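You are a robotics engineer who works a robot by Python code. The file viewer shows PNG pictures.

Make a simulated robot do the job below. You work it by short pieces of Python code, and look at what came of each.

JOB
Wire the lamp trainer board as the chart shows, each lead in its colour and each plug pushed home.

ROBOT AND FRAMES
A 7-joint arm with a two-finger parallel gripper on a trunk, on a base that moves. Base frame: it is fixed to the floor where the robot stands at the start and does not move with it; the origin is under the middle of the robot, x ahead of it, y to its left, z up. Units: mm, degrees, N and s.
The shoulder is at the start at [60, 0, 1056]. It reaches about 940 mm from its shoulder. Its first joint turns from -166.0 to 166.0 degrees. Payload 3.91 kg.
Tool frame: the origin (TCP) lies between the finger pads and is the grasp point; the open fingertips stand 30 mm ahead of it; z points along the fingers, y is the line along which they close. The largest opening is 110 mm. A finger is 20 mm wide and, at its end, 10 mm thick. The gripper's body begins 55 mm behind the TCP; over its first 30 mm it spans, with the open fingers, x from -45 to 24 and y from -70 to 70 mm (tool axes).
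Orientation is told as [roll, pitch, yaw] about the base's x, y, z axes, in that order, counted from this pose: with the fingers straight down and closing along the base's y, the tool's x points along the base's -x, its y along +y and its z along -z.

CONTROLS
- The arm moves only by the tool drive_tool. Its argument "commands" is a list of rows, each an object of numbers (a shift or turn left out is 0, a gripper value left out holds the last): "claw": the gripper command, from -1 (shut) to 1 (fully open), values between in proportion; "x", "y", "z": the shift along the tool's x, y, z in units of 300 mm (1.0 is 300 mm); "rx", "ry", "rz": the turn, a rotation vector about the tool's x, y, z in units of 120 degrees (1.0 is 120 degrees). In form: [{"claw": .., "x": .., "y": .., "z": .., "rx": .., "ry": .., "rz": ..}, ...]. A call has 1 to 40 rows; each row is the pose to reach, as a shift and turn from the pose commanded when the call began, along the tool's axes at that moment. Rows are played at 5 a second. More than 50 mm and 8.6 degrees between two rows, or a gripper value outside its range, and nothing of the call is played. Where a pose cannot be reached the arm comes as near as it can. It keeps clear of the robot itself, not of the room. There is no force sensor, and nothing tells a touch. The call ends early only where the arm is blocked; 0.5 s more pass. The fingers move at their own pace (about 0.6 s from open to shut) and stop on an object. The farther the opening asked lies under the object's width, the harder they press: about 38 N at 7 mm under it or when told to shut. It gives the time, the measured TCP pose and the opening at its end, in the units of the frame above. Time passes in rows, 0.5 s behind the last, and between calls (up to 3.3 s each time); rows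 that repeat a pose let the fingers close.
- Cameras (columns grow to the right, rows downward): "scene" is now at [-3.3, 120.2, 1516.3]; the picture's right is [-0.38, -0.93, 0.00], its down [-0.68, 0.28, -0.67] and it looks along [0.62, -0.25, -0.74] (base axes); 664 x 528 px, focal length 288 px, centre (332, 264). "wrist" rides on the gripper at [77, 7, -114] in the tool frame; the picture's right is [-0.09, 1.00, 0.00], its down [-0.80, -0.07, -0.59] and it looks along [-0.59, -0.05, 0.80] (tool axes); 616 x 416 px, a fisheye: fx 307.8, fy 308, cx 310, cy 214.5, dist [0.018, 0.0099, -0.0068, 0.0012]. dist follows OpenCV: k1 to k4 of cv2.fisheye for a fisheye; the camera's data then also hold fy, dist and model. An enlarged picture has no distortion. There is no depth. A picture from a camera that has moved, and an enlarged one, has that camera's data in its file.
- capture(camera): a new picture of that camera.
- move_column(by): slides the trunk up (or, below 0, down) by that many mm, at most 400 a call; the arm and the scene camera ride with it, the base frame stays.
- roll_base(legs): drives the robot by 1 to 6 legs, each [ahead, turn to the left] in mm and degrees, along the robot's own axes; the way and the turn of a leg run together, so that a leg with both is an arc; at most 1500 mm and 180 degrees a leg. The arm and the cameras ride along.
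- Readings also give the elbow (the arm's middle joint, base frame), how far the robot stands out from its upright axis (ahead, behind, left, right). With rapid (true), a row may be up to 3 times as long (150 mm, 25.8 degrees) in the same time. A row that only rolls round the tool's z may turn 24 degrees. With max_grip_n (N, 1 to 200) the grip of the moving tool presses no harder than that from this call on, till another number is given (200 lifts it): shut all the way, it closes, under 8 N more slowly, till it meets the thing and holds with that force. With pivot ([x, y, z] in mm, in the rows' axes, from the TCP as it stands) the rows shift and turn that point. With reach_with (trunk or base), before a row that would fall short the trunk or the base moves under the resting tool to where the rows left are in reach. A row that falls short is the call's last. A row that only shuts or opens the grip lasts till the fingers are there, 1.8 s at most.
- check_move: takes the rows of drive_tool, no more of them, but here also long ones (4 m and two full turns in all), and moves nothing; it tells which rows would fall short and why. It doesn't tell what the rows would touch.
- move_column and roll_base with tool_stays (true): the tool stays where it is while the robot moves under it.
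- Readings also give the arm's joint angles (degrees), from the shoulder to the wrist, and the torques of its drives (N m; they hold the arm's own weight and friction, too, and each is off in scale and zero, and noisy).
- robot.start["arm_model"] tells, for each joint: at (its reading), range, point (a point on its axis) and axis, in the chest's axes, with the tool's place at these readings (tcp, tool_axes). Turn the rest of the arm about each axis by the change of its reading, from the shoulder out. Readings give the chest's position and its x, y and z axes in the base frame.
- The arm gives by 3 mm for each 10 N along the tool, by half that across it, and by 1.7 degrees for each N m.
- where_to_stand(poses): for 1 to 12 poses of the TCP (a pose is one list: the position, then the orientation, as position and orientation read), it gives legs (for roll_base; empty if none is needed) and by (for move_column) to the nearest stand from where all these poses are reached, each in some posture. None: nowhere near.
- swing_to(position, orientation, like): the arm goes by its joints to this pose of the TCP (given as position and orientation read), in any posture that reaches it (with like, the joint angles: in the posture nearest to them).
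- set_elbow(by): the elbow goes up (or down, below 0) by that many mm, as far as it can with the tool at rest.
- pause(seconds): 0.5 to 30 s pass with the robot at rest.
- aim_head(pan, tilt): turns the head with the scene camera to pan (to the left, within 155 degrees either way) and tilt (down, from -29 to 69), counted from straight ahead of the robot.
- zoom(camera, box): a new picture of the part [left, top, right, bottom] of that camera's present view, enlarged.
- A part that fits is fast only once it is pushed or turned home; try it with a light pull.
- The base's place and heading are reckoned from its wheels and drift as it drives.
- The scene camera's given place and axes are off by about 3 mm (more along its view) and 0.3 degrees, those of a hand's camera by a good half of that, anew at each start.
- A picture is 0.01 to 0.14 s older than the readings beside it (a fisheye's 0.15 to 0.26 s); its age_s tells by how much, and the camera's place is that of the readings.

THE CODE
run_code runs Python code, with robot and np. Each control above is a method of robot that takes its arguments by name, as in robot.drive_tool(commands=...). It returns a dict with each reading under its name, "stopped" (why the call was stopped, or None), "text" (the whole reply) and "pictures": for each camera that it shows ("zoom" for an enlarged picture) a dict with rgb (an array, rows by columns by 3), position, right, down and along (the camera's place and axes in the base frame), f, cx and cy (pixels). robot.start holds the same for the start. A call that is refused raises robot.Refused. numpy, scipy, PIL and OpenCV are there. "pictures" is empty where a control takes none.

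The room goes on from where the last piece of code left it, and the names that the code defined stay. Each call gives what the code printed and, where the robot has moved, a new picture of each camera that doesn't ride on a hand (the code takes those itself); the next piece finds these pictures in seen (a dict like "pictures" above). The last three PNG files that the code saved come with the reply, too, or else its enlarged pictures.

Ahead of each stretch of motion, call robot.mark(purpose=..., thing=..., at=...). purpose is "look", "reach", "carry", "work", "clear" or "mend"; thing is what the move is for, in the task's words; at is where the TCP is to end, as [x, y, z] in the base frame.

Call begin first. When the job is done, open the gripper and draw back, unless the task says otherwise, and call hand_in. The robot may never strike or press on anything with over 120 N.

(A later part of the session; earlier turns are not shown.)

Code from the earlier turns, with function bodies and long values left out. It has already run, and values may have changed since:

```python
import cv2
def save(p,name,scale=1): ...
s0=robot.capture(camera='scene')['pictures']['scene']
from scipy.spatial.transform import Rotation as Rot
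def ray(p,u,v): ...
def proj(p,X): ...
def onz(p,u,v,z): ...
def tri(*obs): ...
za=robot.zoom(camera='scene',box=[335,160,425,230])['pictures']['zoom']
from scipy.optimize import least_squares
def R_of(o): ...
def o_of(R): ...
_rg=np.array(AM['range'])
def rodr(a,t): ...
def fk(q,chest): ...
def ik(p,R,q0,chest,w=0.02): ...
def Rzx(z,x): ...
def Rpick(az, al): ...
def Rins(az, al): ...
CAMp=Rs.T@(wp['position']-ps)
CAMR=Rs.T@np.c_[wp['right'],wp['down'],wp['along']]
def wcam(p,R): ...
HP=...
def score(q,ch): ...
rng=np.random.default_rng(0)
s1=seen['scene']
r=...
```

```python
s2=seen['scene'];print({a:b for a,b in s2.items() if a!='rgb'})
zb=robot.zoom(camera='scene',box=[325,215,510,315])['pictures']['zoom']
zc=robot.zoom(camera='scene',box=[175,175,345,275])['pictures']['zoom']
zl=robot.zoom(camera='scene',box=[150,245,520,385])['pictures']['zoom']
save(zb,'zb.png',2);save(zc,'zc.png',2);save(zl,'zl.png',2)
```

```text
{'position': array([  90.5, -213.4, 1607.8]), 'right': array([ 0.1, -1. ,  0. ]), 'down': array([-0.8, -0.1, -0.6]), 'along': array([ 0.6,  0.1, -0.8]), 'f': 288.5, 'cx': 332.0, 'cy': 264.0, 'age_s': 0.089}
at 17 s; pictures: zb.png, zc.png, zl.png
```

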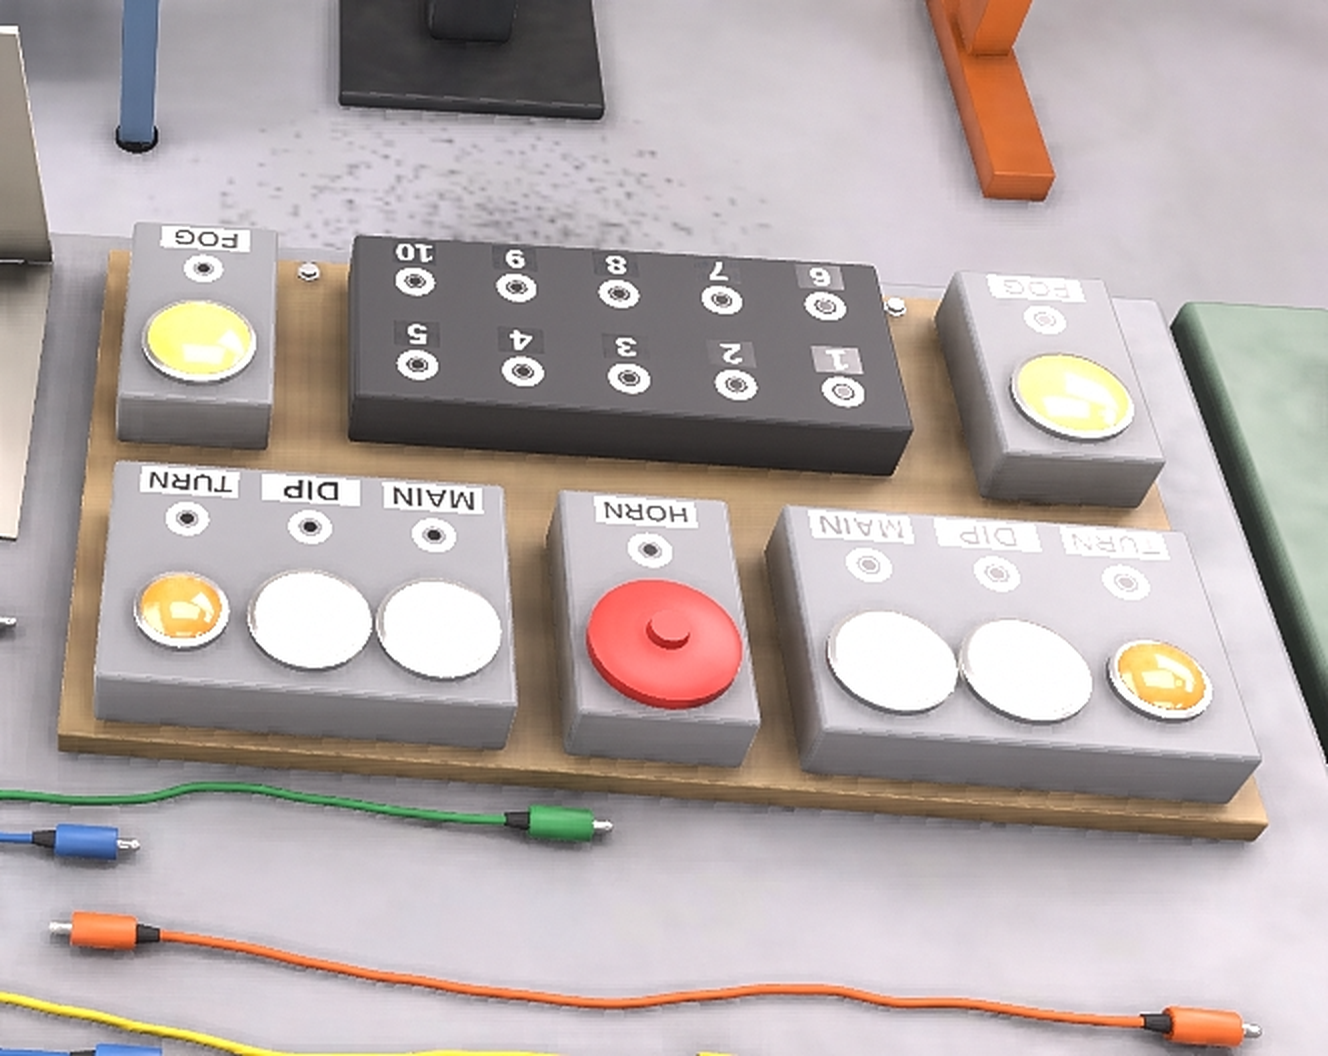

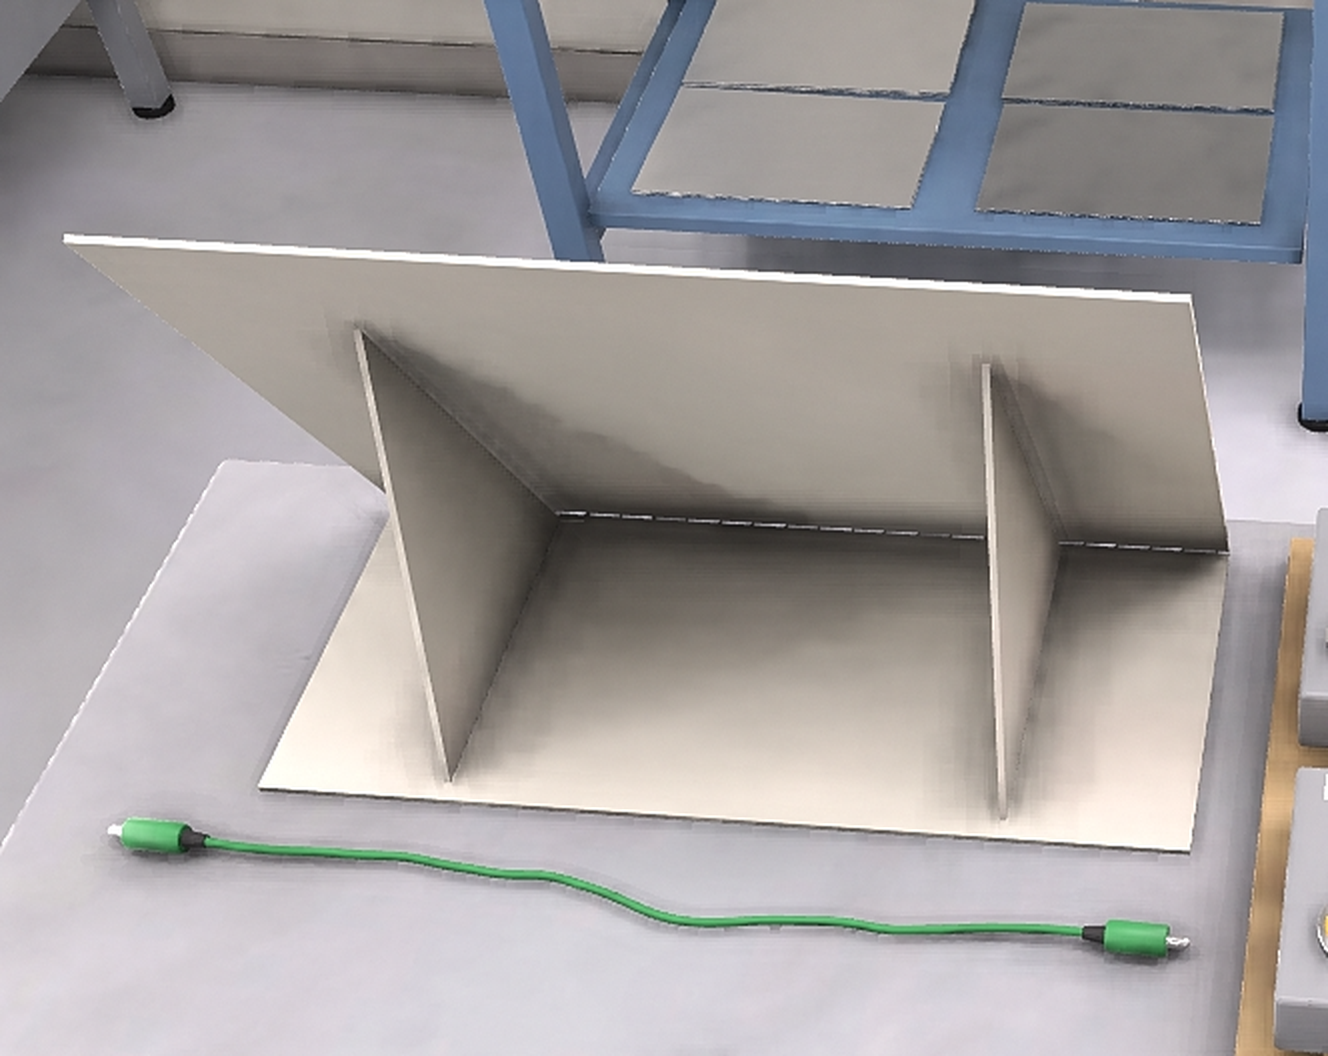

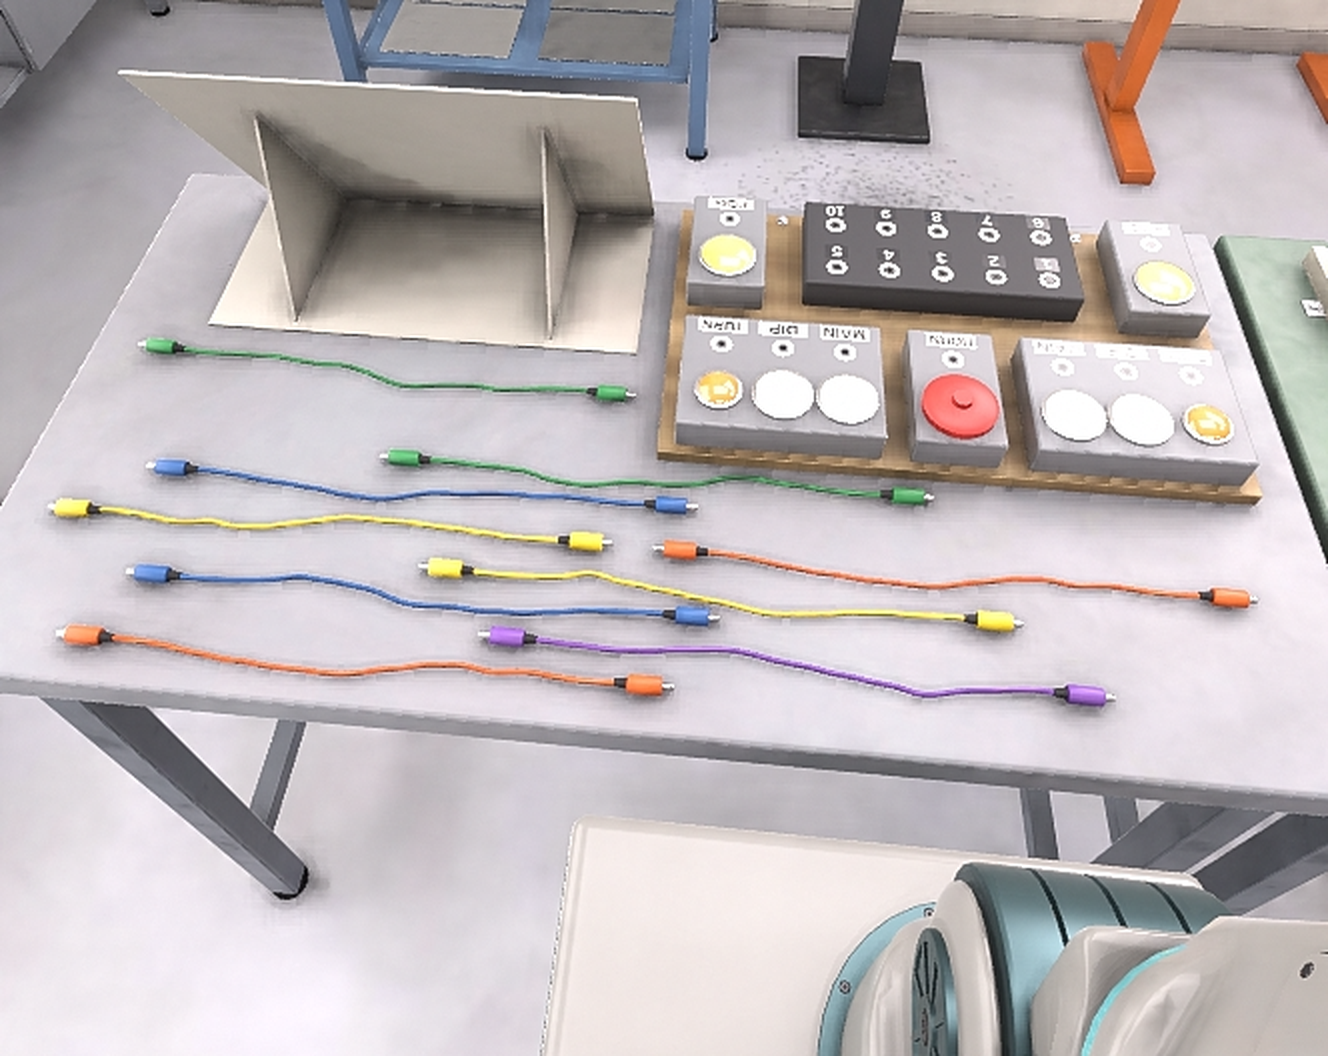

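```python
def Z2(u,v): return (u/2-0.25,v/2-0.25)
SP={'FOGa':(203,268),'10':(415,281),'9':(516,287),'8':(619,293),'7':(722,299),'6':(825,305),'FOGb':(1045,319),'5':(417,364),'4':(523,371),'3':(629,378),'2':(736,384),'1':(843,391),'TURNa':(187,518),'DIPa':(310,527),'MAINa':(433,535),'HORN':(649,549),'MAINb':(869,564),'DIPb':(997,573),'TURNb':(1125,582)}
for k,a in SP.items(): print(k,onz(zb,*Z2(*a),900))
print('chart base',[onz(zc,*Z2(*a),853) for a in [(259,788),(1191,852),(1228,553)]])
for z in (1080,1100,1120): print(z,onz(zc,*Z2(65,237),z),onz(zc,*Z2(1190,298),z))
print(tri((s0,328/2,364/2),(zc,*Z2(65,237))),tri((s0,633/2,307/2),(zc,*Z2(1190,298))))
print(tri((s0,399/2,523/2),(zc,*Z2(259,788))),tri((za,150,198),(zb,*Z2(415,281))),tri((za,539,175),(zb,*Z2(843,391))),tri((za,94,427),(zb,*Z2(187,518))))
print('table',onz(s2,125,353,850),onz(s2,543,394,850),onz(s2,204,216,850))
```

```text
FOGa [ 851.  -222.5  900. ]
10 [ 850.8 -327.2  900. ]
9 [ 850.9 -376.6  900. ]
8 [ 851.1 -426.8  900. ]
7 [ 851.2 -476.7  900. ]
6 [ 851.4 -526.3  900. ]
FOGb [ 850.9 -631.3  900. ]
5 [ 793.5 -326.7  900. ]
4 [ 793.3 -376.7  900. ]
3 [ 793.  -426.4  900. ]
2 [ 793.5 -476.4  900. ]
1 [ 793.3 -526.   900. ]
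TURNa [ 688.1 -222.   900. ]
DIPa [ 687.7 -276.7  900. ]
MAINa [ 687.9 -331.1  900. ]
HORN [ 688.2 -425.7  900. ]
MAINb [ 688. -521.  900.]
DIPb [ 687.8 -575.8  900. ]
TURNb [ 687.6 -630.3  900. ]
chart base [array([708.4, 272.6, 853. ]), array([ 708.1, -143.5,  853. ]), array([ 897.6, -143. ,  853. ])]
1080 [ 794.6  306.2 1080. ] [ 794.6 -137.4 1080. ]
1100 [ 767.9  286.5 1100. ] [ 767.9 -140.3 1100. ]
1120 [ 741.2  266.8 1120. ] [ 741.2 -143.1 1120. ]
(array([ 742.6,  267.9, 1121. ]), [1.8, 1.8]) (array([ 755.3, -141. , 1111.8]), [2.0, 2.0])
(array([702.3, 267.6, 866.6]), [4.4, 4.4]) (array([ 853.8, -326.4,  900.4]), [2.5, 2.5]) (array([ 797. , -525.8,  899.7]), [2.7, 2.7]) (array([ 689.3, -220.8,  902.8]), [2.9, 2.9])
table [358.3 375.9 850. ] [ 348.5 -717.7  850. ] [926.1 371.5 850. ]
at 17 s; pictures: none, as the robot has not moved
```

```python
from scipy.spatial.transform import Slerp
from scipy.interpolate import PchipInterpolator
A=np.array([898,0,853.]);B=np.array([748,0,1116.]);nrm=np.array([263,0,150.]);nrm/=np.linalg.norm(nrm)
G=np.array([A+(B-A)*s+[0,y,0] for s in np.linspace(.05,.95,5) for y in np.linspace(-135,262,7)])
Gd=np.array([A+(B-A)*s+[0,y,0] for s in np.linspace(0,1,25) for y in np.linspace(-144,273,32)])
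CH=np.array(r['chest position']);last=r
q=np.array([-20,58,10,28,-8,82,-160.]);bs=-99
for it in range(3000):
    qq=np.clip(q+rng.normal(size=7)*rng.choice([1,3,8]),_rg[:,0]+10,_rg[:,1]-10);qq[3]=max(qq[3],30)
    rr,o,cl,p,R,c=score(qq,CH);s=rr+5*o-max(0,58-cl)*.1-max(0,1060-p[2])*.1
    if s>bs: bs=s;q=qq;best=(round(rr,2),o,round(cl),p,o_of(R),c['position'])
print(q,best)
qlook=q;plook,Rlook,_=fk(q,CH)
cmd={'p':np.array(r['position']),'R':R_of(r['orientation']),'claw':1.0}
def claw_of(mm): return float(np.clip(mm/55-1,-1,1))
def path(wps,v=44,w=7.8,ease=True,start=None):
    """wps: list of (p,R[,claw]); smooth curve through them, sampled within the row limits"""
    st=start or cmd
    P=[st['p']];Rr=[st['R']];C=[st['claw']]
    for x in wps:
        P.append(np.array(x[0],float));Rr.append(x[1] if x[1] is not None else Rr[-1]);C.append(x[2] if len(x)>2 else C[-1])
    P=np.array(P);RR=Rot.from_matrix(np.array(Rr))
    seg=[max(np.linalg.norm(P[i+1]-P[i])/v,np.degrees((RR[i].inv()*RR[i+1]).magnitude())/w,1e-3) for i in range(len(P)-1)]
    t=np.r_[0,np.cumsum(seg)];tt=np.linspace(0,t[-1],600)
    PP=PchipInterpolator(t,P)(tt) if len(P)>2 else P[0]+np.outer(tt/t[-1],P[1]-P[0])
    sl=Slerp(t,RR);RS=sl(tt);CC=np.interp(tt,t,C)
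    ds=np.maximum(np.linalg.norm(np.diff(PP,axis=0),axis=1)/v,np.degrees((RS[:-1].inv()*RS[1:]).magnitude())/w)+1e-9
    S=np.r_[0,np.cumsum(ds)];n=int(np.ceil(S[-1]+(1.0 if ease else 0)))
    n=max(n,1);st_=np.ones(n)
    if ease and n>=3: st_[0]=.6;st_[-1]=.4
    s=np.cumsum(st_)/st_.sum()*S[-1];tq=np.clip(np.interp(s,S,tt),0,t[-1])
    return [(np.array([np.interp(x,tt,PP[:,k]) for k in range(3)]),sl(x).as_matrix(),float(np.interp(x,tt,CC))) for x in tq]
def rows_of(poses):
    out=[]
    for p,R,c in poses:
        d=cmd['R'].T@(p-cmd['p'])/300;rv=np.degrees(Rot.from_matrix(cmd['R'].T@R).as_rotvec())/120
        out.append(dict(claw=float(c),x=float(d[0]),y=float(d[1]),z=float(d[2]),rx=float(rv[0]),ry=float(rv[1]),rz=float(rv[2])))
    return out
def check(poses): return robot.check_move(commands=rows_of(poses))['text']
def go(poses,**kw):
    global last
    r=robot.drive_tool(commands=rows_of(poses),**kw);last=r
    pm=np.array(r['position']);Rm=R_of(r['orientation'])
    e=pm-poses[-1][0];ea=np.degrees(Rot.from_matrix(Rm@poses[-1][1].T).as_rotvec())
    if r['stopped']:
        print('STOPPED',r['text']);cmd.update(p=pm,R=Rm,claw=poses[-1][2])
    else: cmd.update(p=poses[-1][0].copy(),R=poses[-1][1].copy(),claw=poses[-1][2])
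    print('t',r['time_s'],'n',len(poses),'pos',pm,'err',e,ea,'open',r['opening'],'q',r['joint angles'])
    return r
ol=o_of(Rlook);yl=ol[2]%360
P1=path([((560,-420,1270),R_of([0,0,75])),((745,-200,1215),R_of([ol[0]/2,ol[1]/2,150])),(plook,Rlook)])
print(len(P1),check(P1))
print([round(float(np.min(np.linalg.norm((p+HP@R.T)[:,None]-Gd[None],axis=2)))) for p,R,c in P1])
```

```text
[ -15.2   58.7   27.9   30.   -17.8   84.3 -161.4] (np.float64(1.18), np.float64(1.0), 58, array([ 807.4,  -75. , 1178. ]), array([  -8.7,    7.4, -170.5]), array([ 871.7,  -89.3, 1299.2]))
26 would fall short: row 25, 26 (row 25: the arm is stretched; short by 18.0 mm and 209.0 degrees; another posture of the arm reaches the last pose; with reach_with the robot looks for a place from which the rows are in reach)
[546, 527, 508, 490, 471, 453, 435, 408, 374, 341, 308, 275, 242, 210, 179, 149, 123, 101, 85, 78, 74, 71, 66, 56, 60, 58]
at 17 s; pictures: scene
```

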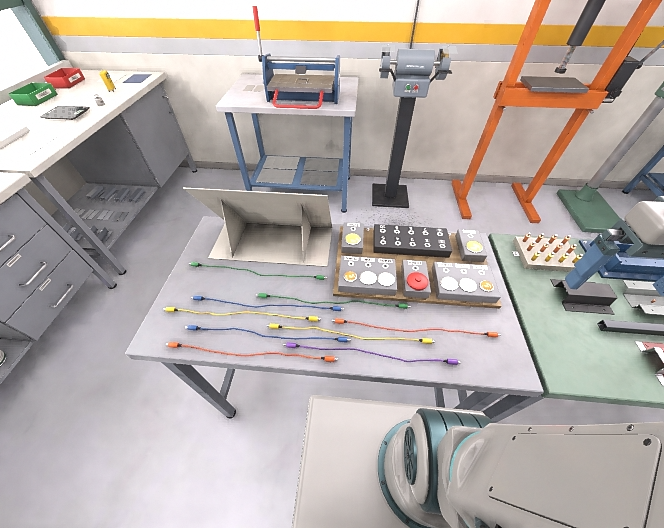

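```python
def rows_of(poses):
    out=[];prev=np.zeros(3)
    for p,R,c in poses:
        d=cmd['R'].T@(p-cmd['p'])/300;rv=np.degrees(Rot.from_matrix(cmd['R'].T@R).as_rotvec())
        n=np.linalg.norm(rv)
        if n>90:
            alt=rv*(1-360/n)
            if np.linalg.norm(alt-prev)<np.linalg.norm(rv-prev): rv=alt
        prev=rv;rv=rv/120
        out.append(dict(claw=float(c),x=float(d[0]),y=float(d[1]),z=float(d[2]),rx=float(rv[0]),ry=float(rv[1]),rz=float(rv[2])))
    return out
P1=path([((560,-420,1270),R_of([0,0,75])),((745,-200,1220),R_of([ol[0]/2,ol[1]/2,150])),(plook+[0,0,3],Rlook)])
print(len(P1),check(P1))
```

```text
26 every row is in reach
at 17 s; pictures: scene
```

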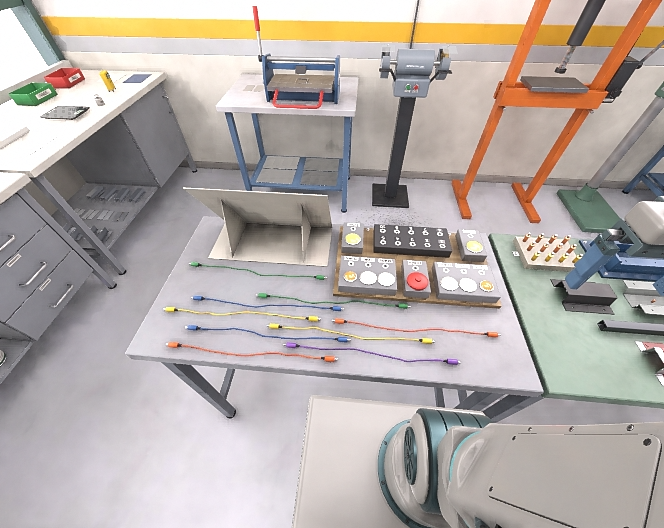

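```python
def zoom_at(cam,X,pic=None,half=None):
    if cam=='scene':
        pic=pic or s2;u,v=proj(pic,X);hw,hh=(55,44) if half is None else (half,half*.8)
        box=[int(round(u-hw)),int(round(v-hh)),int(round(u+hw)),int(round(v+hh))]
    else:
        pic=pic or wcam(np.array(last['position']),R_of(last['orientation']));u,v=proj(pic,X);h=half or 51
        u=np.clip(u,h,616-h);v=np.clip(v,h,416-h)
        box=[int(round(u-h)),int(round(v-h)),int(round(u+h)),int(round(v+h))]
    return robot.zoom(camera=cam,box=box)['pictures']['zoom']
ZB=[zoom_at('scene',X) for X in [(770,-300,900),(770,-560,900)]]
ZL=[zoom_at('scene',X) for X in [(470,-550,857),(480,-250,857),(480,-30,857),(480,230,857)]]
robot.mark(purpose='look',thing='chart',at=[float(x) for x in P1[-1][0]])
r=go(P1)
w1=robot.capture(camera='wrist')['pictures']['wrist'];save(w1,'w1.png',2)
```

```text
t 23.1 n 26 pos [ 807.5  -72.9 1179.9] err [ 0.1  2.1 -1.1] [-0.2 -0.2 -0. ] open 110.0 q [-21.6, 57.8, 4.1, 28.5, 3.0, 84.4, -166.7]
at 23 s; pictures: scene, w1.png
```

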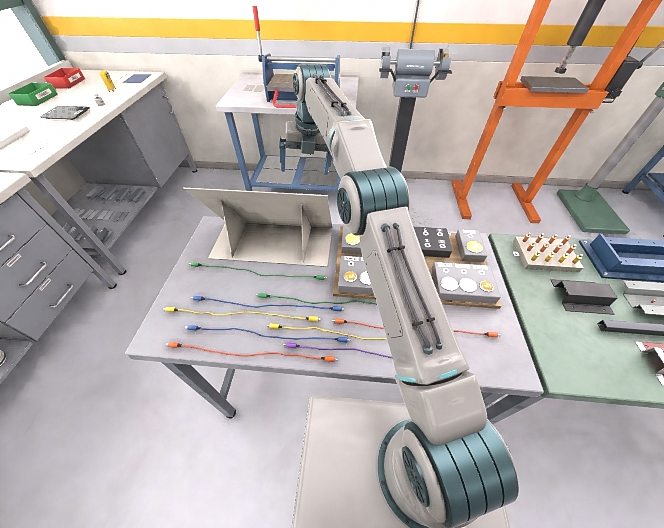

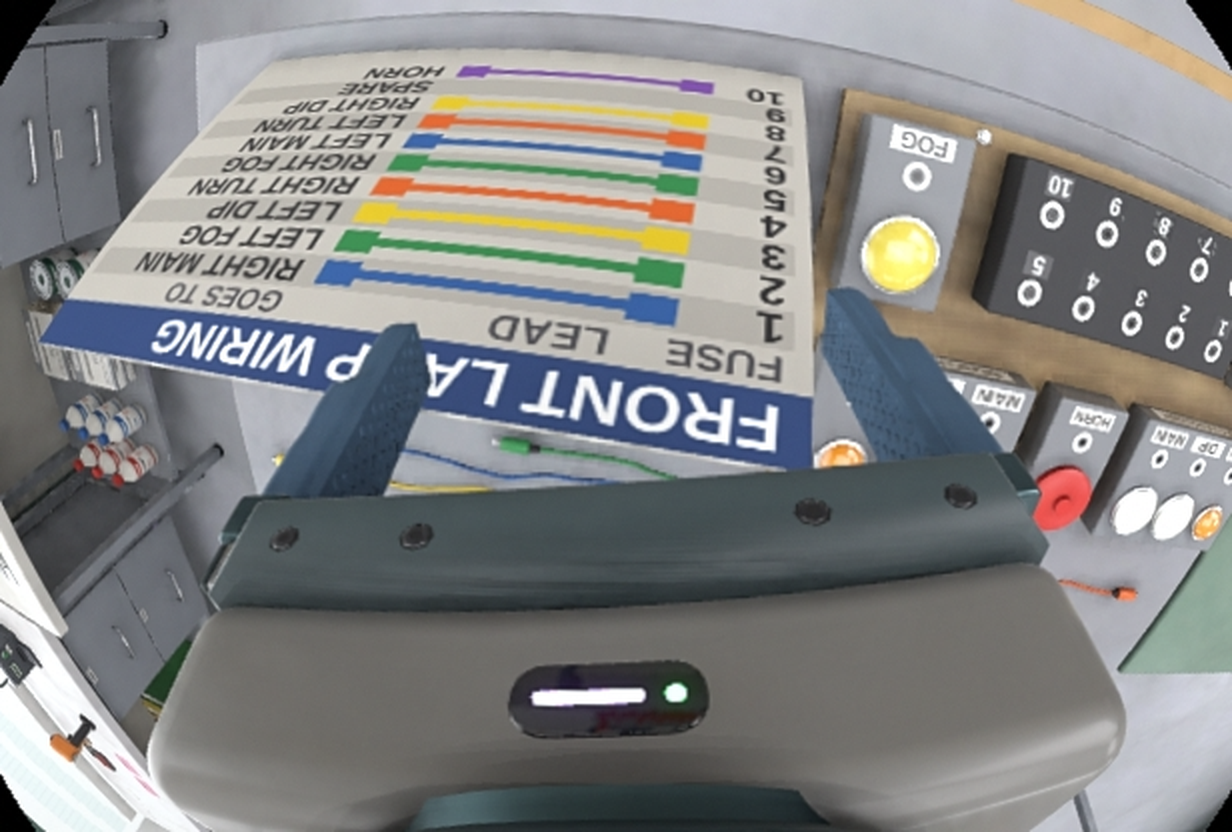

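```python
def projv(p,X):
    d=X-p['position'];x,y,z=d@p['right'],d@p['down'],d@p['along']
    if p.get('model')=='fisheye':
        r=np.hypot(x,y);t=np.arctan2(r,z);k=p['dist'];td=t*(1+k[0]*t**2+k[1]*t**4+k[2]*t**6+k[3]*t**8)
        return p['cx']+p['f']*td*x/r,p['cy']+p['fy']*td*y/r
    return p['cx']+p['f']*x/z,p['cy']+p['f']*y/z
def rect(p,O,U,V,W,H):
    j,i=np.meshgrid(np.arange(W),np.arange(H));X=O+j[...,None]*U+i[...,None]*V
    u,v=projv(p,X);return cv2.remap(p['rgb'],u.astype('f4'),v.astype('f4'),cv2.INTER_CUBIC)
zch=robot.zoom(camera='wrist',box=[60,10,420,240])['pictures']['zoom']
zch1=robot.zoom(camera='wrist',box=[60,15,250,175])['pictures']['zoom']
zch2=robot.zoom(camera='wrist',box=[250,20,420,190])['pictures']['zoom']
dn=(A-B)/np.linalg.norm(A-B)
O=B-dn*20+[0,-165,0]
a=rect(zch2,O,np.array([0,.4,0]),dn*.4,1150,860);b=rect(zch1,O,np.array([0,.4,0]),dn*.4,1150,860);c=rect(w1,O,np.array([0,.4,0]),dn*.4,1150,860)
im=np.where(a.sum(2,keepdims=True)>0,a,np.where(b.sum(2,keepdims=True)>0,b,c));save(im,'chart.png')
zw1=robot.zoom(camera='wrist',box=[410,35,612,237])['pictures']['zoom'];save(zw1,'zw1.png',1.6)
zw2=robot.zoom(camera='wrist',box=[490,80,592,182])['pictures']['zoom'];save(zw2,'zw2.png',1.6)
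```

```text
at 23 s; pictures: chart.png, zw1.png, zw2.png
```

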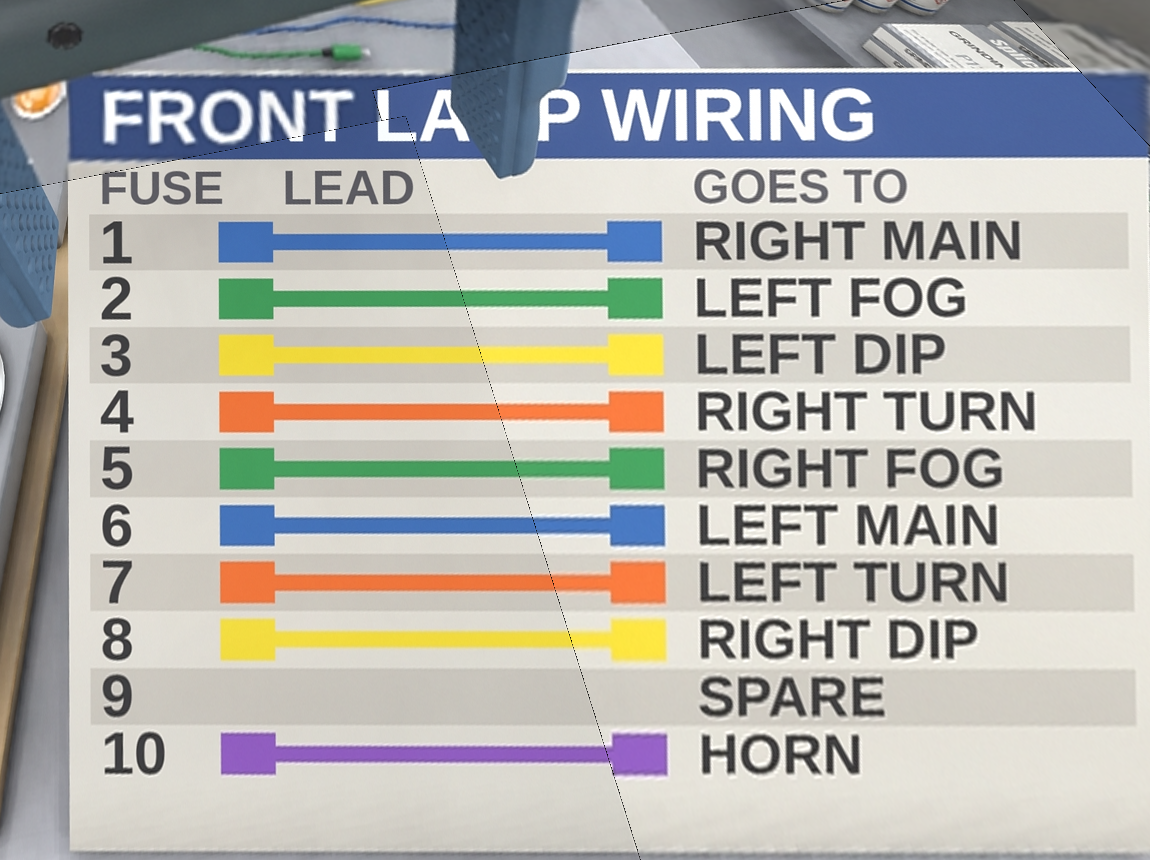

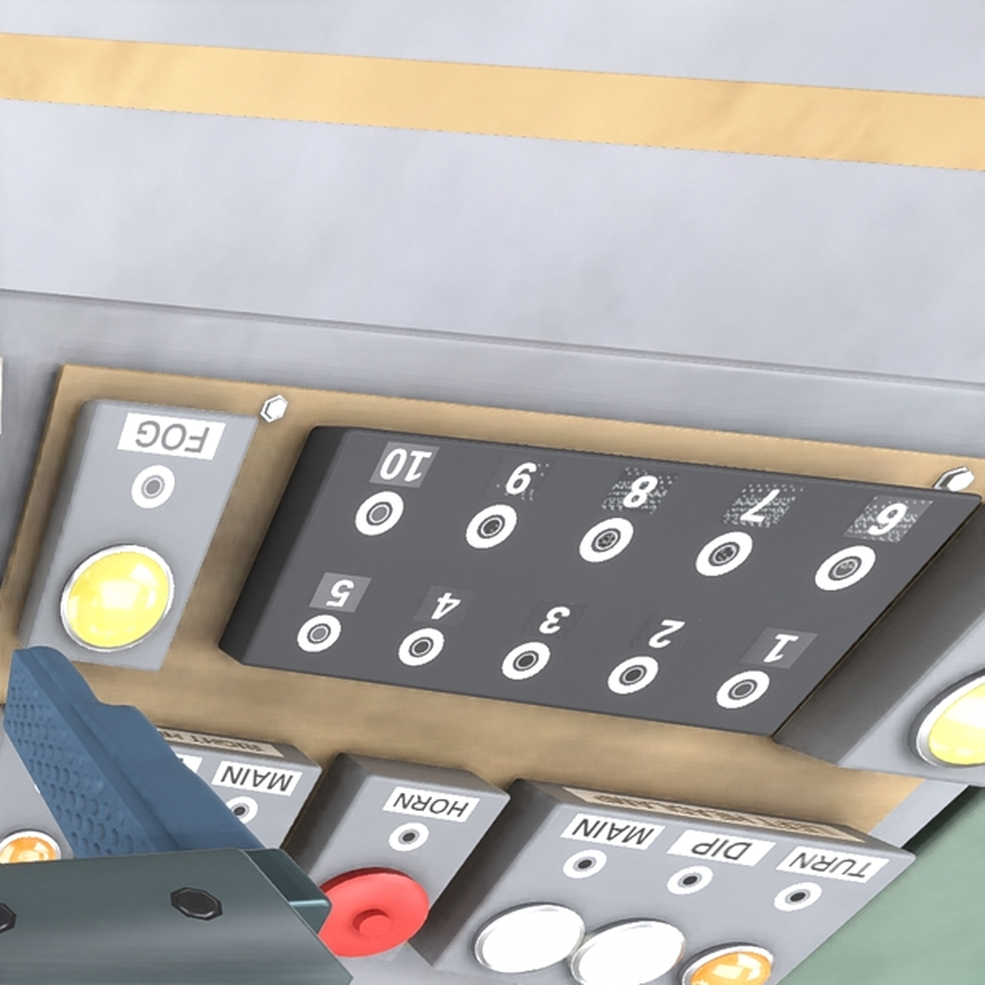

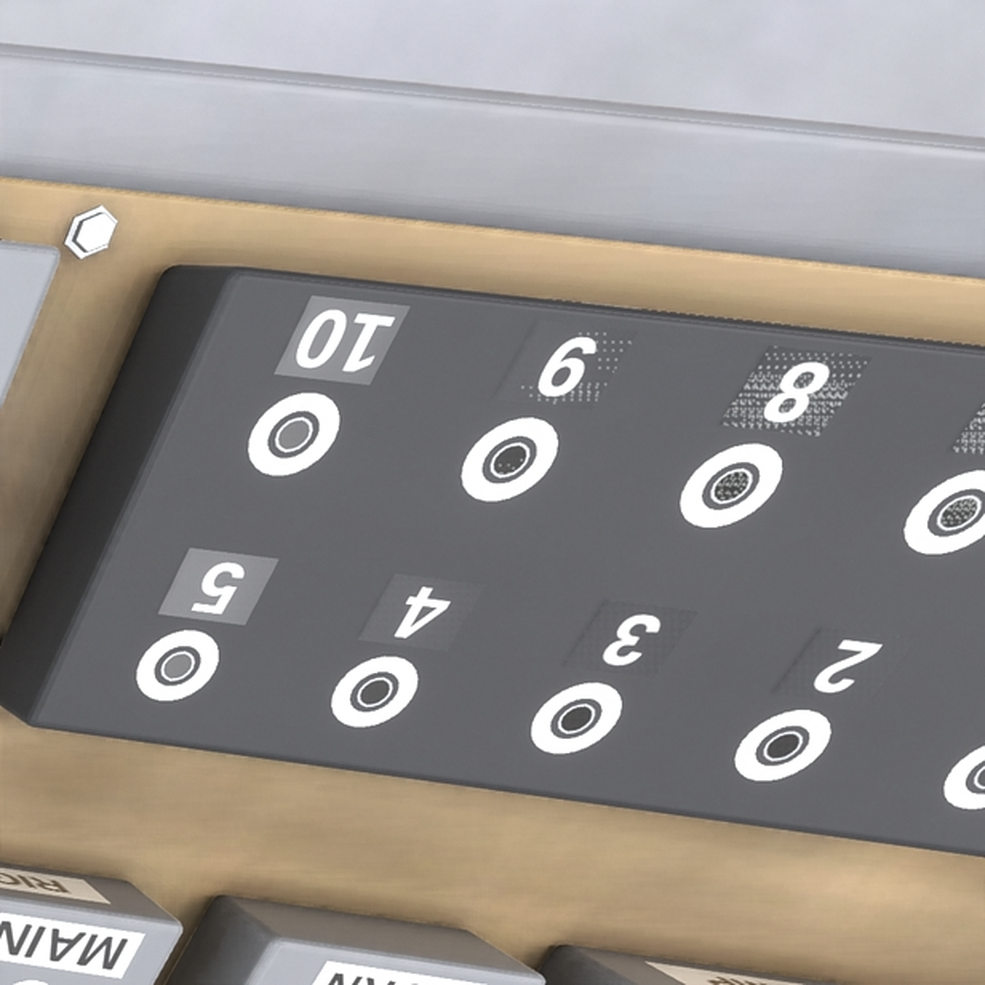

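```python
zw3=zoom_at('wrist',(722,-575,880),w1,half=34);zw4=zoom_at('wrist',(722,-310,880),w1,half=34)
a=rect(zw3,np.array([722,-665,915.]),np.array([0,.2,0]),np.array([0,0,-.2]),900,300)
b=rect(zw4,np.array([722,-365,915.]),np.array([0,.2,0]),np.array([0,0,-.2]),900,300)
save(np.vstack([a,b]),'lab.png')
zw5=zoom_at('wrist',(851,-222,900),w1,half=45)
save(zw5,'zw5.png')
WP={'FOGa':(152,487),'10':(380,513),'9':(491,526),'8':(607,540),'7':(723,553),'6':(845,568),'5':(319,633),'4':(421,647),'3':(526,661),'2':(633,675),'1':(743,689),'HORN':(409,836),'MAINb':(585,864),'DIPb':(690,880),'TURNb':(798,896)}
for k,a in WP.items(): print(k,onz(zw1,a[0]/1.6-.2,a[1]/1.6-.2,900),tri((zw1,a[0]/1.6-.2,a[1]/1.6-.2),(zb,*Z2(*SP[k]))))
```

```text
FOGa [ 856.2 -214.4  900. ] (array([ 856.6, -219.7,  893.1]), [3.1, 3.1])
10 [ 856.4 -318.7  900. ] (array([ 856.9, -326. ,  892.4]), [2.6, 2.6])
9 [ 856.4 -367.6  900. ] (array([ 856.9, -376.1,  892.2]), [2.6, 2.6])
8 [ 856.2 -417.4  900. ] (array([ 856.7, -426.8,  892.4]), [2.6, 2.6])
7 [ 856.4 -465.6  900. ] (array([ 857. , -477.1,  891.8]), [2.9, 2.9])
6 [ 856.1 -515.3  900. ] (array([ 856.7, -527.2,  892.3]), [2.7, 2.7])
5 [ 799.1 -318.3  900. ] (array([ 798.4, -325.3,  893. ]), [2.7, 2.7])
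4 [ 798.8 -367.6  900. ] (array([ 798.1, -375.8,  892.8]), [2.8, 2.8])
3 [ 798.8 -417.   900. ] (array([ 798. , -426.3,  892.6]), [2.6, 2.6])
2 [ 798.8 -466.1  900. ] (array([ 798.1, -476.5,  892.7]), [2.7, 2.7])
1 [ 799.  -515.2  900. ] (array([ 798.3, -526.9,  892.4]), [2.6, 2.6])
HORN [ 694.7 -416.5  900. ] (array([ 692. , -425.3,  893.2]), [2.6, 2.6])
MAINb [ 694.3 -510.2  900. ] (array([ 691.4, -521.2,  893.1]), [2.8, 2.8])
DIPb [ 694.4 -564.   900. ] (array([ 691.4, -576.7,  892.7]), [2.8, 2.8])
TURNb [ 694.8 -617.7  900. ] (array([ 691.6, -632.1,  892.3]), [2.7, 2.7])
at 23 s; pictures: lab.png, zw5.png
```

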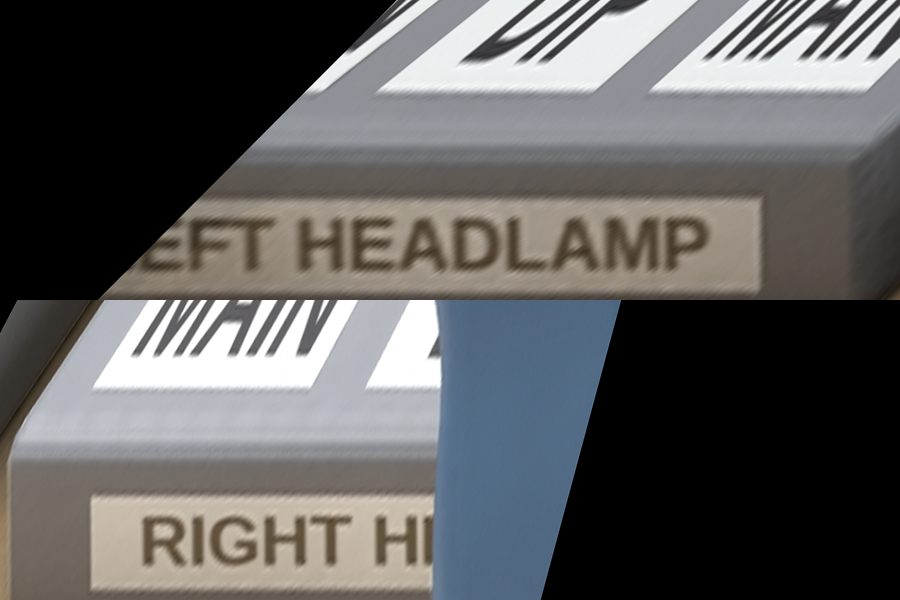

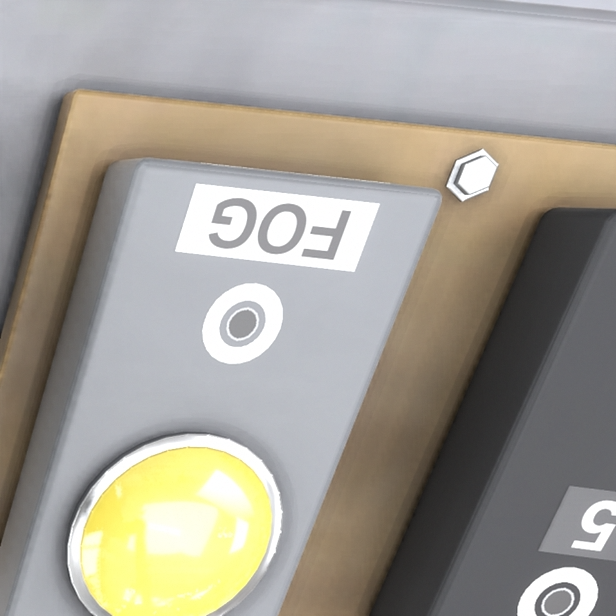

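```python
rc=robot.capture(camera='wrist');print(rc.keys(),rc['text'])
def tool_of(w):
    M=np.c_[w['right'],w['down'],w['along']];R=Rot.from_matrix(M@CAMR.T).as_matrix();return w['position']-R@CAMp,R
pT,RT=tool_of(rc['pictures']['wrist']);print(pT,o_of(RT),last['position'],last['orientation'])
LAY={'FOGa':(58,205),'FOGb':(58,-205),'TURNa':(-106,205),'DIPa':(-106,150),'MAINa':(-106,95),'HORN':(-106,0),'MAINb':(-106,-95),'DIPb':(-106,-150),'TURNb':(-106,-205)}
for i in range(5): LAY[str(i+1)]=(0,-100+50*i);LAY[str(i+6)]=(58,-100+50*i)
def find_ring(p,X,rng_=9,s=0.2,show=False):
    """centre of the white ring near X on the level of X; returns pixel, score"""
    n=int((rng_+14)/s);O=np.array(X,float)+[n*s,n*s,0]
    im=rect(p,O,np.array([0,-s,0]),np.array([-s,0,0]),2*n+1,2*n+1).astype('f4').min(2)
    m=int(12.5/s);yy,xx=np.mgrid[-m:m+1,-m:m+1]*s;rr=np.hypot(xx,yy)
    T=(np.clip((RO-rr)/.5+.5,0,1)*np.clip((rr-RI)/.5+.5,0,1)).astype('f4')
    M=((rr<12.3)&(rr>4.6)).astype('f4')
    res=cv2.matchTemplate(im,T,cv2.TM_CCOEFF_NORMED,mask=M);res[~np.isfinite(res)]=0
    i,j=np.unravel_index(res.argmax(),res.shape);sc=res[i,j];di=dj=0
    if 0<i<res.shape[0]-1 and 0<j<res.shape[1]-1:
        di=.5*(res[i-1,j]-res[i+1,j])/(res[i-1,j]-2*sc+res[i+1,j]);dj=.5*(res[i,j-1]-res[i,j+1])/(res[i,j-1]-2*sc+res[i,j+1])
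    Y=O+[-(i+di+m)*s,-(j+dj+m)*s,0]
    return Y,float(sc),im
RO,RI=10,5.5
tiles=[]
for p,X in [(zw5,(856.5,-216.5,893.5)),(zw2,(856.5,-322,893.5)),(zw2,(798,-322,893.5)),(ZB[0],(798,-327,895))]:
    Y,sc,im=find_ring(p,X,s=.1);print(Y,sc);tiles.append(im)
    n=im.shape[0]//2;c=np.array([n-(Y[0]-X[0])/.1,n-(Y[1]-X[1])/.1]);yy,xx=np.mgrid[:im.shape[0],:im.shape[1]];rr=np.hypot(yy-c[0],xx-c[1])*.1
    print([int(im[(rr>a-.15)&(rr<a+.15)].mean()) for a in np.arange(2,12,.5)])
save(np.hstack(tiles).astype('u1'),'rings.png',.7)
```

```text
dict_keys(['stopped', 'text', 'taken', 'pictures']) taken
[ 808.9  -71.2 1181.5] [  -8.6    7.4 -170.6] [807.5, -72.9, 1179.9] [-8.5, 7.6, -170.5]
[ 855.9 -216.8  893.5] 0.9002549052238464
[154, 155, 153, 243, 198, 187, 185, 232, 254, 254, 254, 254, 254, 254, 254, 231, 186, 187, 187, 187]
[ 855.8 -322.3  893.5] 0.911949872970581
[137, 135, 140, 242, 165, 105, 103, 211, 254, 254, 254, 254, 254, 254, 254, 203, 101, 109, 106, 105]
[ 797.4 -322.2  893.5] 0.9146634340286255
[139, 136, 144, 241, 166, 99, 101, 210, 254, 254, 254, 254, 254, 254, 254, 202, 98, 106, 104, 103]
[ 798.1 -327.6  895. ] 0.9233870506286621
[57, 50, 123, 215, 163, 75, 102, 221, 254, 254, 254, 254, 254, 254, 253, 207, 100, 82, 94, 96]
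at 23 s; pictures: rings.png
```

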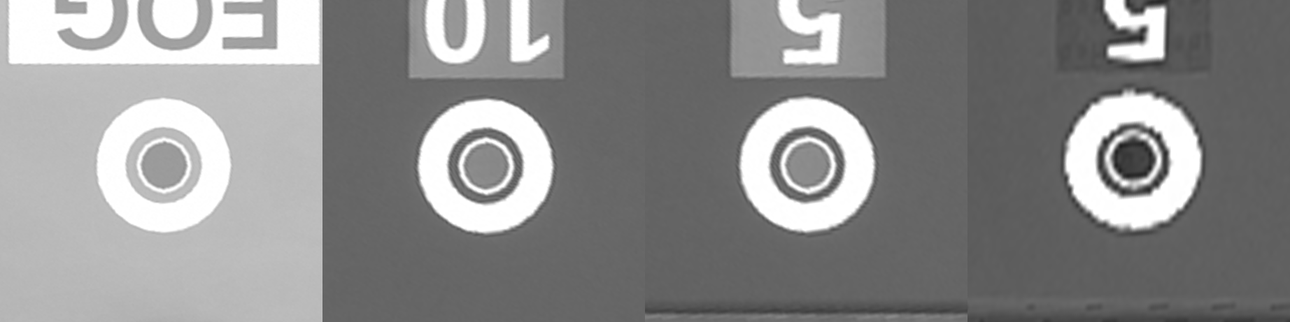

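```python
RO,RI=9.55,5.45
def meta(p): return {a:b for a,b in p.items() if a!='rgb'}
CAL=dict(board=np.array([797.5,-423,893.5,0]),lay=np.array([58,-106,95,150,205,205,58.]),sc=np.zeros(6),wr=np.zeros(6))
def lay_xy(k,L):
    if k.isdigit():
        i=int(k)-1;return np.array([L[0]*(i//5),-100+50*(i%5)])
    if k=='HORN': return np.array([L[1],0])
    s=1 if k[-1]=='a' else -1
    if k[:3]=='FOG': return np.array([L[6],s*L[5]])
    return np.array([L[1],s*{'MAIN':L[2],'DIP':L[3],'TURN':L[4]}[k[:-1]]])
def sock(k,C=None):
    C=C or CAL;b=C['board'];x,y=lay_xy(k,C['lay']);c,s=np.cos(np.radians(b[3])),np.sin(np.radians(b[3]))
    return np.array([b[0]+c*x-s*y,b[1]+s*x+c*y,b[2]])
def shifted(p,dp,dr):
    c=dict(p);Q=Rot.from_rotvec(np.radians(dr)).as_matrix();c['position']=p['position']+dp
    for k in ('right','down','along'): c[k]=Q@p[k]
    return c
def corr(p,C=None,extra=None):
    C=C or CAL
    if 'RT' in p:
        c=shifted(p,p['RT']@C['wr'][:3],p['RT']@C['wr'][3:])
        if extra is not None:
            lever=c['position']-p['pT'];c=shifted(c,extra[:3]+np.cross(np.radians(extra[3:]),lever),extra[3:])
        return c
    return shifted(p,C['sc'][:3],C['sc'][3:])
VIEWS=[]   # each: dict(kind, obs=[(meta,name,uv)])
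def wview():
    w=robot.capture(camera='wrist')['pictures']['wrist'];w['pT'],w['RT']=tool_of(w);return w
def wzoom(w,X,half=51):
    z=zoom_at('wrist',X,corr(w),half);z['pT'],z['RT']=w['pT'],w['RT'];return z
def rings_in(z,names,rng_=7,thr=.85):
    out=[];c=corr(z);H,W=z['rgb'].shape[:2]
    for k in names:
        X=sock(k)
        if (X-c['position'])@c['along']<30: continue
        uv=np.array([proj(c,X+d) for d in ([12,0,0],[-12,0,0],[0,12,0],[0,-12,0])])
        if uv.min()<1 or uv[:,0].max()>W-2 or uv[:,1].max()>H-2: continue
        Y,sc,_=find_ring(c,X,rng_)
        if sc>thr: out.append((meta(z),k,proj(c,Y)))
    return out
def fit(verbose=True):
    wv=[v for v in VIEWS if v['kind']=='w']
    def un(x): return dict(board=x[:4],lay=x[4:11],sc=x[11:17],wr=x[17:23]),x[23:].reshape(-1,6)
    def f(x,raw=False):
        C,E=un(x);res=[];i=0;per=[]
        for v in VIEWS:
            e=None
            if v['kind']=='w': e=E[i];i+=1
            cc={};rr=[]
            for m,k,uv in v['obs']:
                if id(m) not in cc: cc[id(m)]=corr(m,C,e)
                c=cc[id(m)];X=sock(k,C);rr.append((proj(c,X)-uv)/c['f']*np.linalg.norm(X-c['position'])/(.12 if v['kind']=='w' else .2))
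            res+=rr;per.append(np.sqrt(np.mean(np.square(rr))))
        if raw: return per
        return np.concatenate(res+[(C['lay']-[58,-106,95,150,205,205,58])/1.,C['sc']/[3.5,3.5,3.5,.3,.3,.3],C['wr']/[1.7,1.7,1.7,.17,.17,.17],(E/[.6,.6,.6,.08,.08,.08]).ravel()])
    x0=np.r_[CAL['board'],CAL['lay'],CAL['sc'],CAL['wr'],np.concatenate([v.get('e',np.zeros(6)) for v in wv])]
    s=least_squares(f,x0,loss='soft_l1',f_scale=3,x_scale='jac');C,E=un(s.x);CAL.update({k:v.copy() for k,v in C.items()})
    for v,e in zip(wv,E): v['e']=e.copy()
    if verbose:
        sd=np.sqrt(np.diag(np.linalg.inv(s.jac.T@s.jac)))
        with np.printoptions(precision=2):
            for k in CAL: print(k,CAL[k])
            print('sd board',sd[:4],'sd wr',sd[17:23]);print('rms',np.array(f(s.x,True)));print(E[-4:])
w1=wview()
obs=[]
for X in [(856,-217,893.5),(827,-350,893.5),(827,-470,893.5),(692,-500,893.5),(692,-600,893.5)]:
    obs+=rings_in(wzoom(w1,X),LAY,9)
VIEWS.append(dict(kind='w',obs=obs));print([o[1] for o in obs])
obs=sum([rings_in(z,LAY,9,.7) for z in ZB],[]);VIEWS.append(dict(kind='s',obs=obs));print([o[1] for o in obs])
fit()
for i,z in enumerate(ZL[:3]): save(z,f'zl{i}.png',1.5)
```

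```text
['FOGa', '2', '3', '8', '4', '9', '5', '10', 'HORN', '1', '6', '2', '7', '3', '8', '4', '9', '10', 'HORN', 'MAINb', 'DIPb', '1', '2', '3', '4', 'HORN', 'MAINb', 'DIPb', 'TURNb', '1', '2', '3']
['FOGa', 'TURNa', 'DIPa', 'MAINa', 'HORN', '2', '7', '3', '8', '4', '9', '5', '10', 'FOGb', 'HORN', 'MAINb', 'DIPb', 'TURNb', '1', '6', '2', '7', '3', '8']
board [ 797.29 -422.89  896.99   -0.09]
lay [  58.01 -106.02   95.02  150.04  205.03  205.05   58.04]
sc [-0.93  0.51  0.13  0.19 -0.09  0.14]
wr [ 0.19  0.16  0.03 -0.22 -0.1   0.01]
sd board [1.79 1.64 1.66 0.14] sd wr [1.55 1.58 1.55 0.09 0.08 0.13]
rms [0.33 0.1 ]
[[ 0.03 -0.02 -0.   -0.05  0.02 -0.01]]
at 23 s; pictures: zl0.png, zl1.png, zl2.png
```

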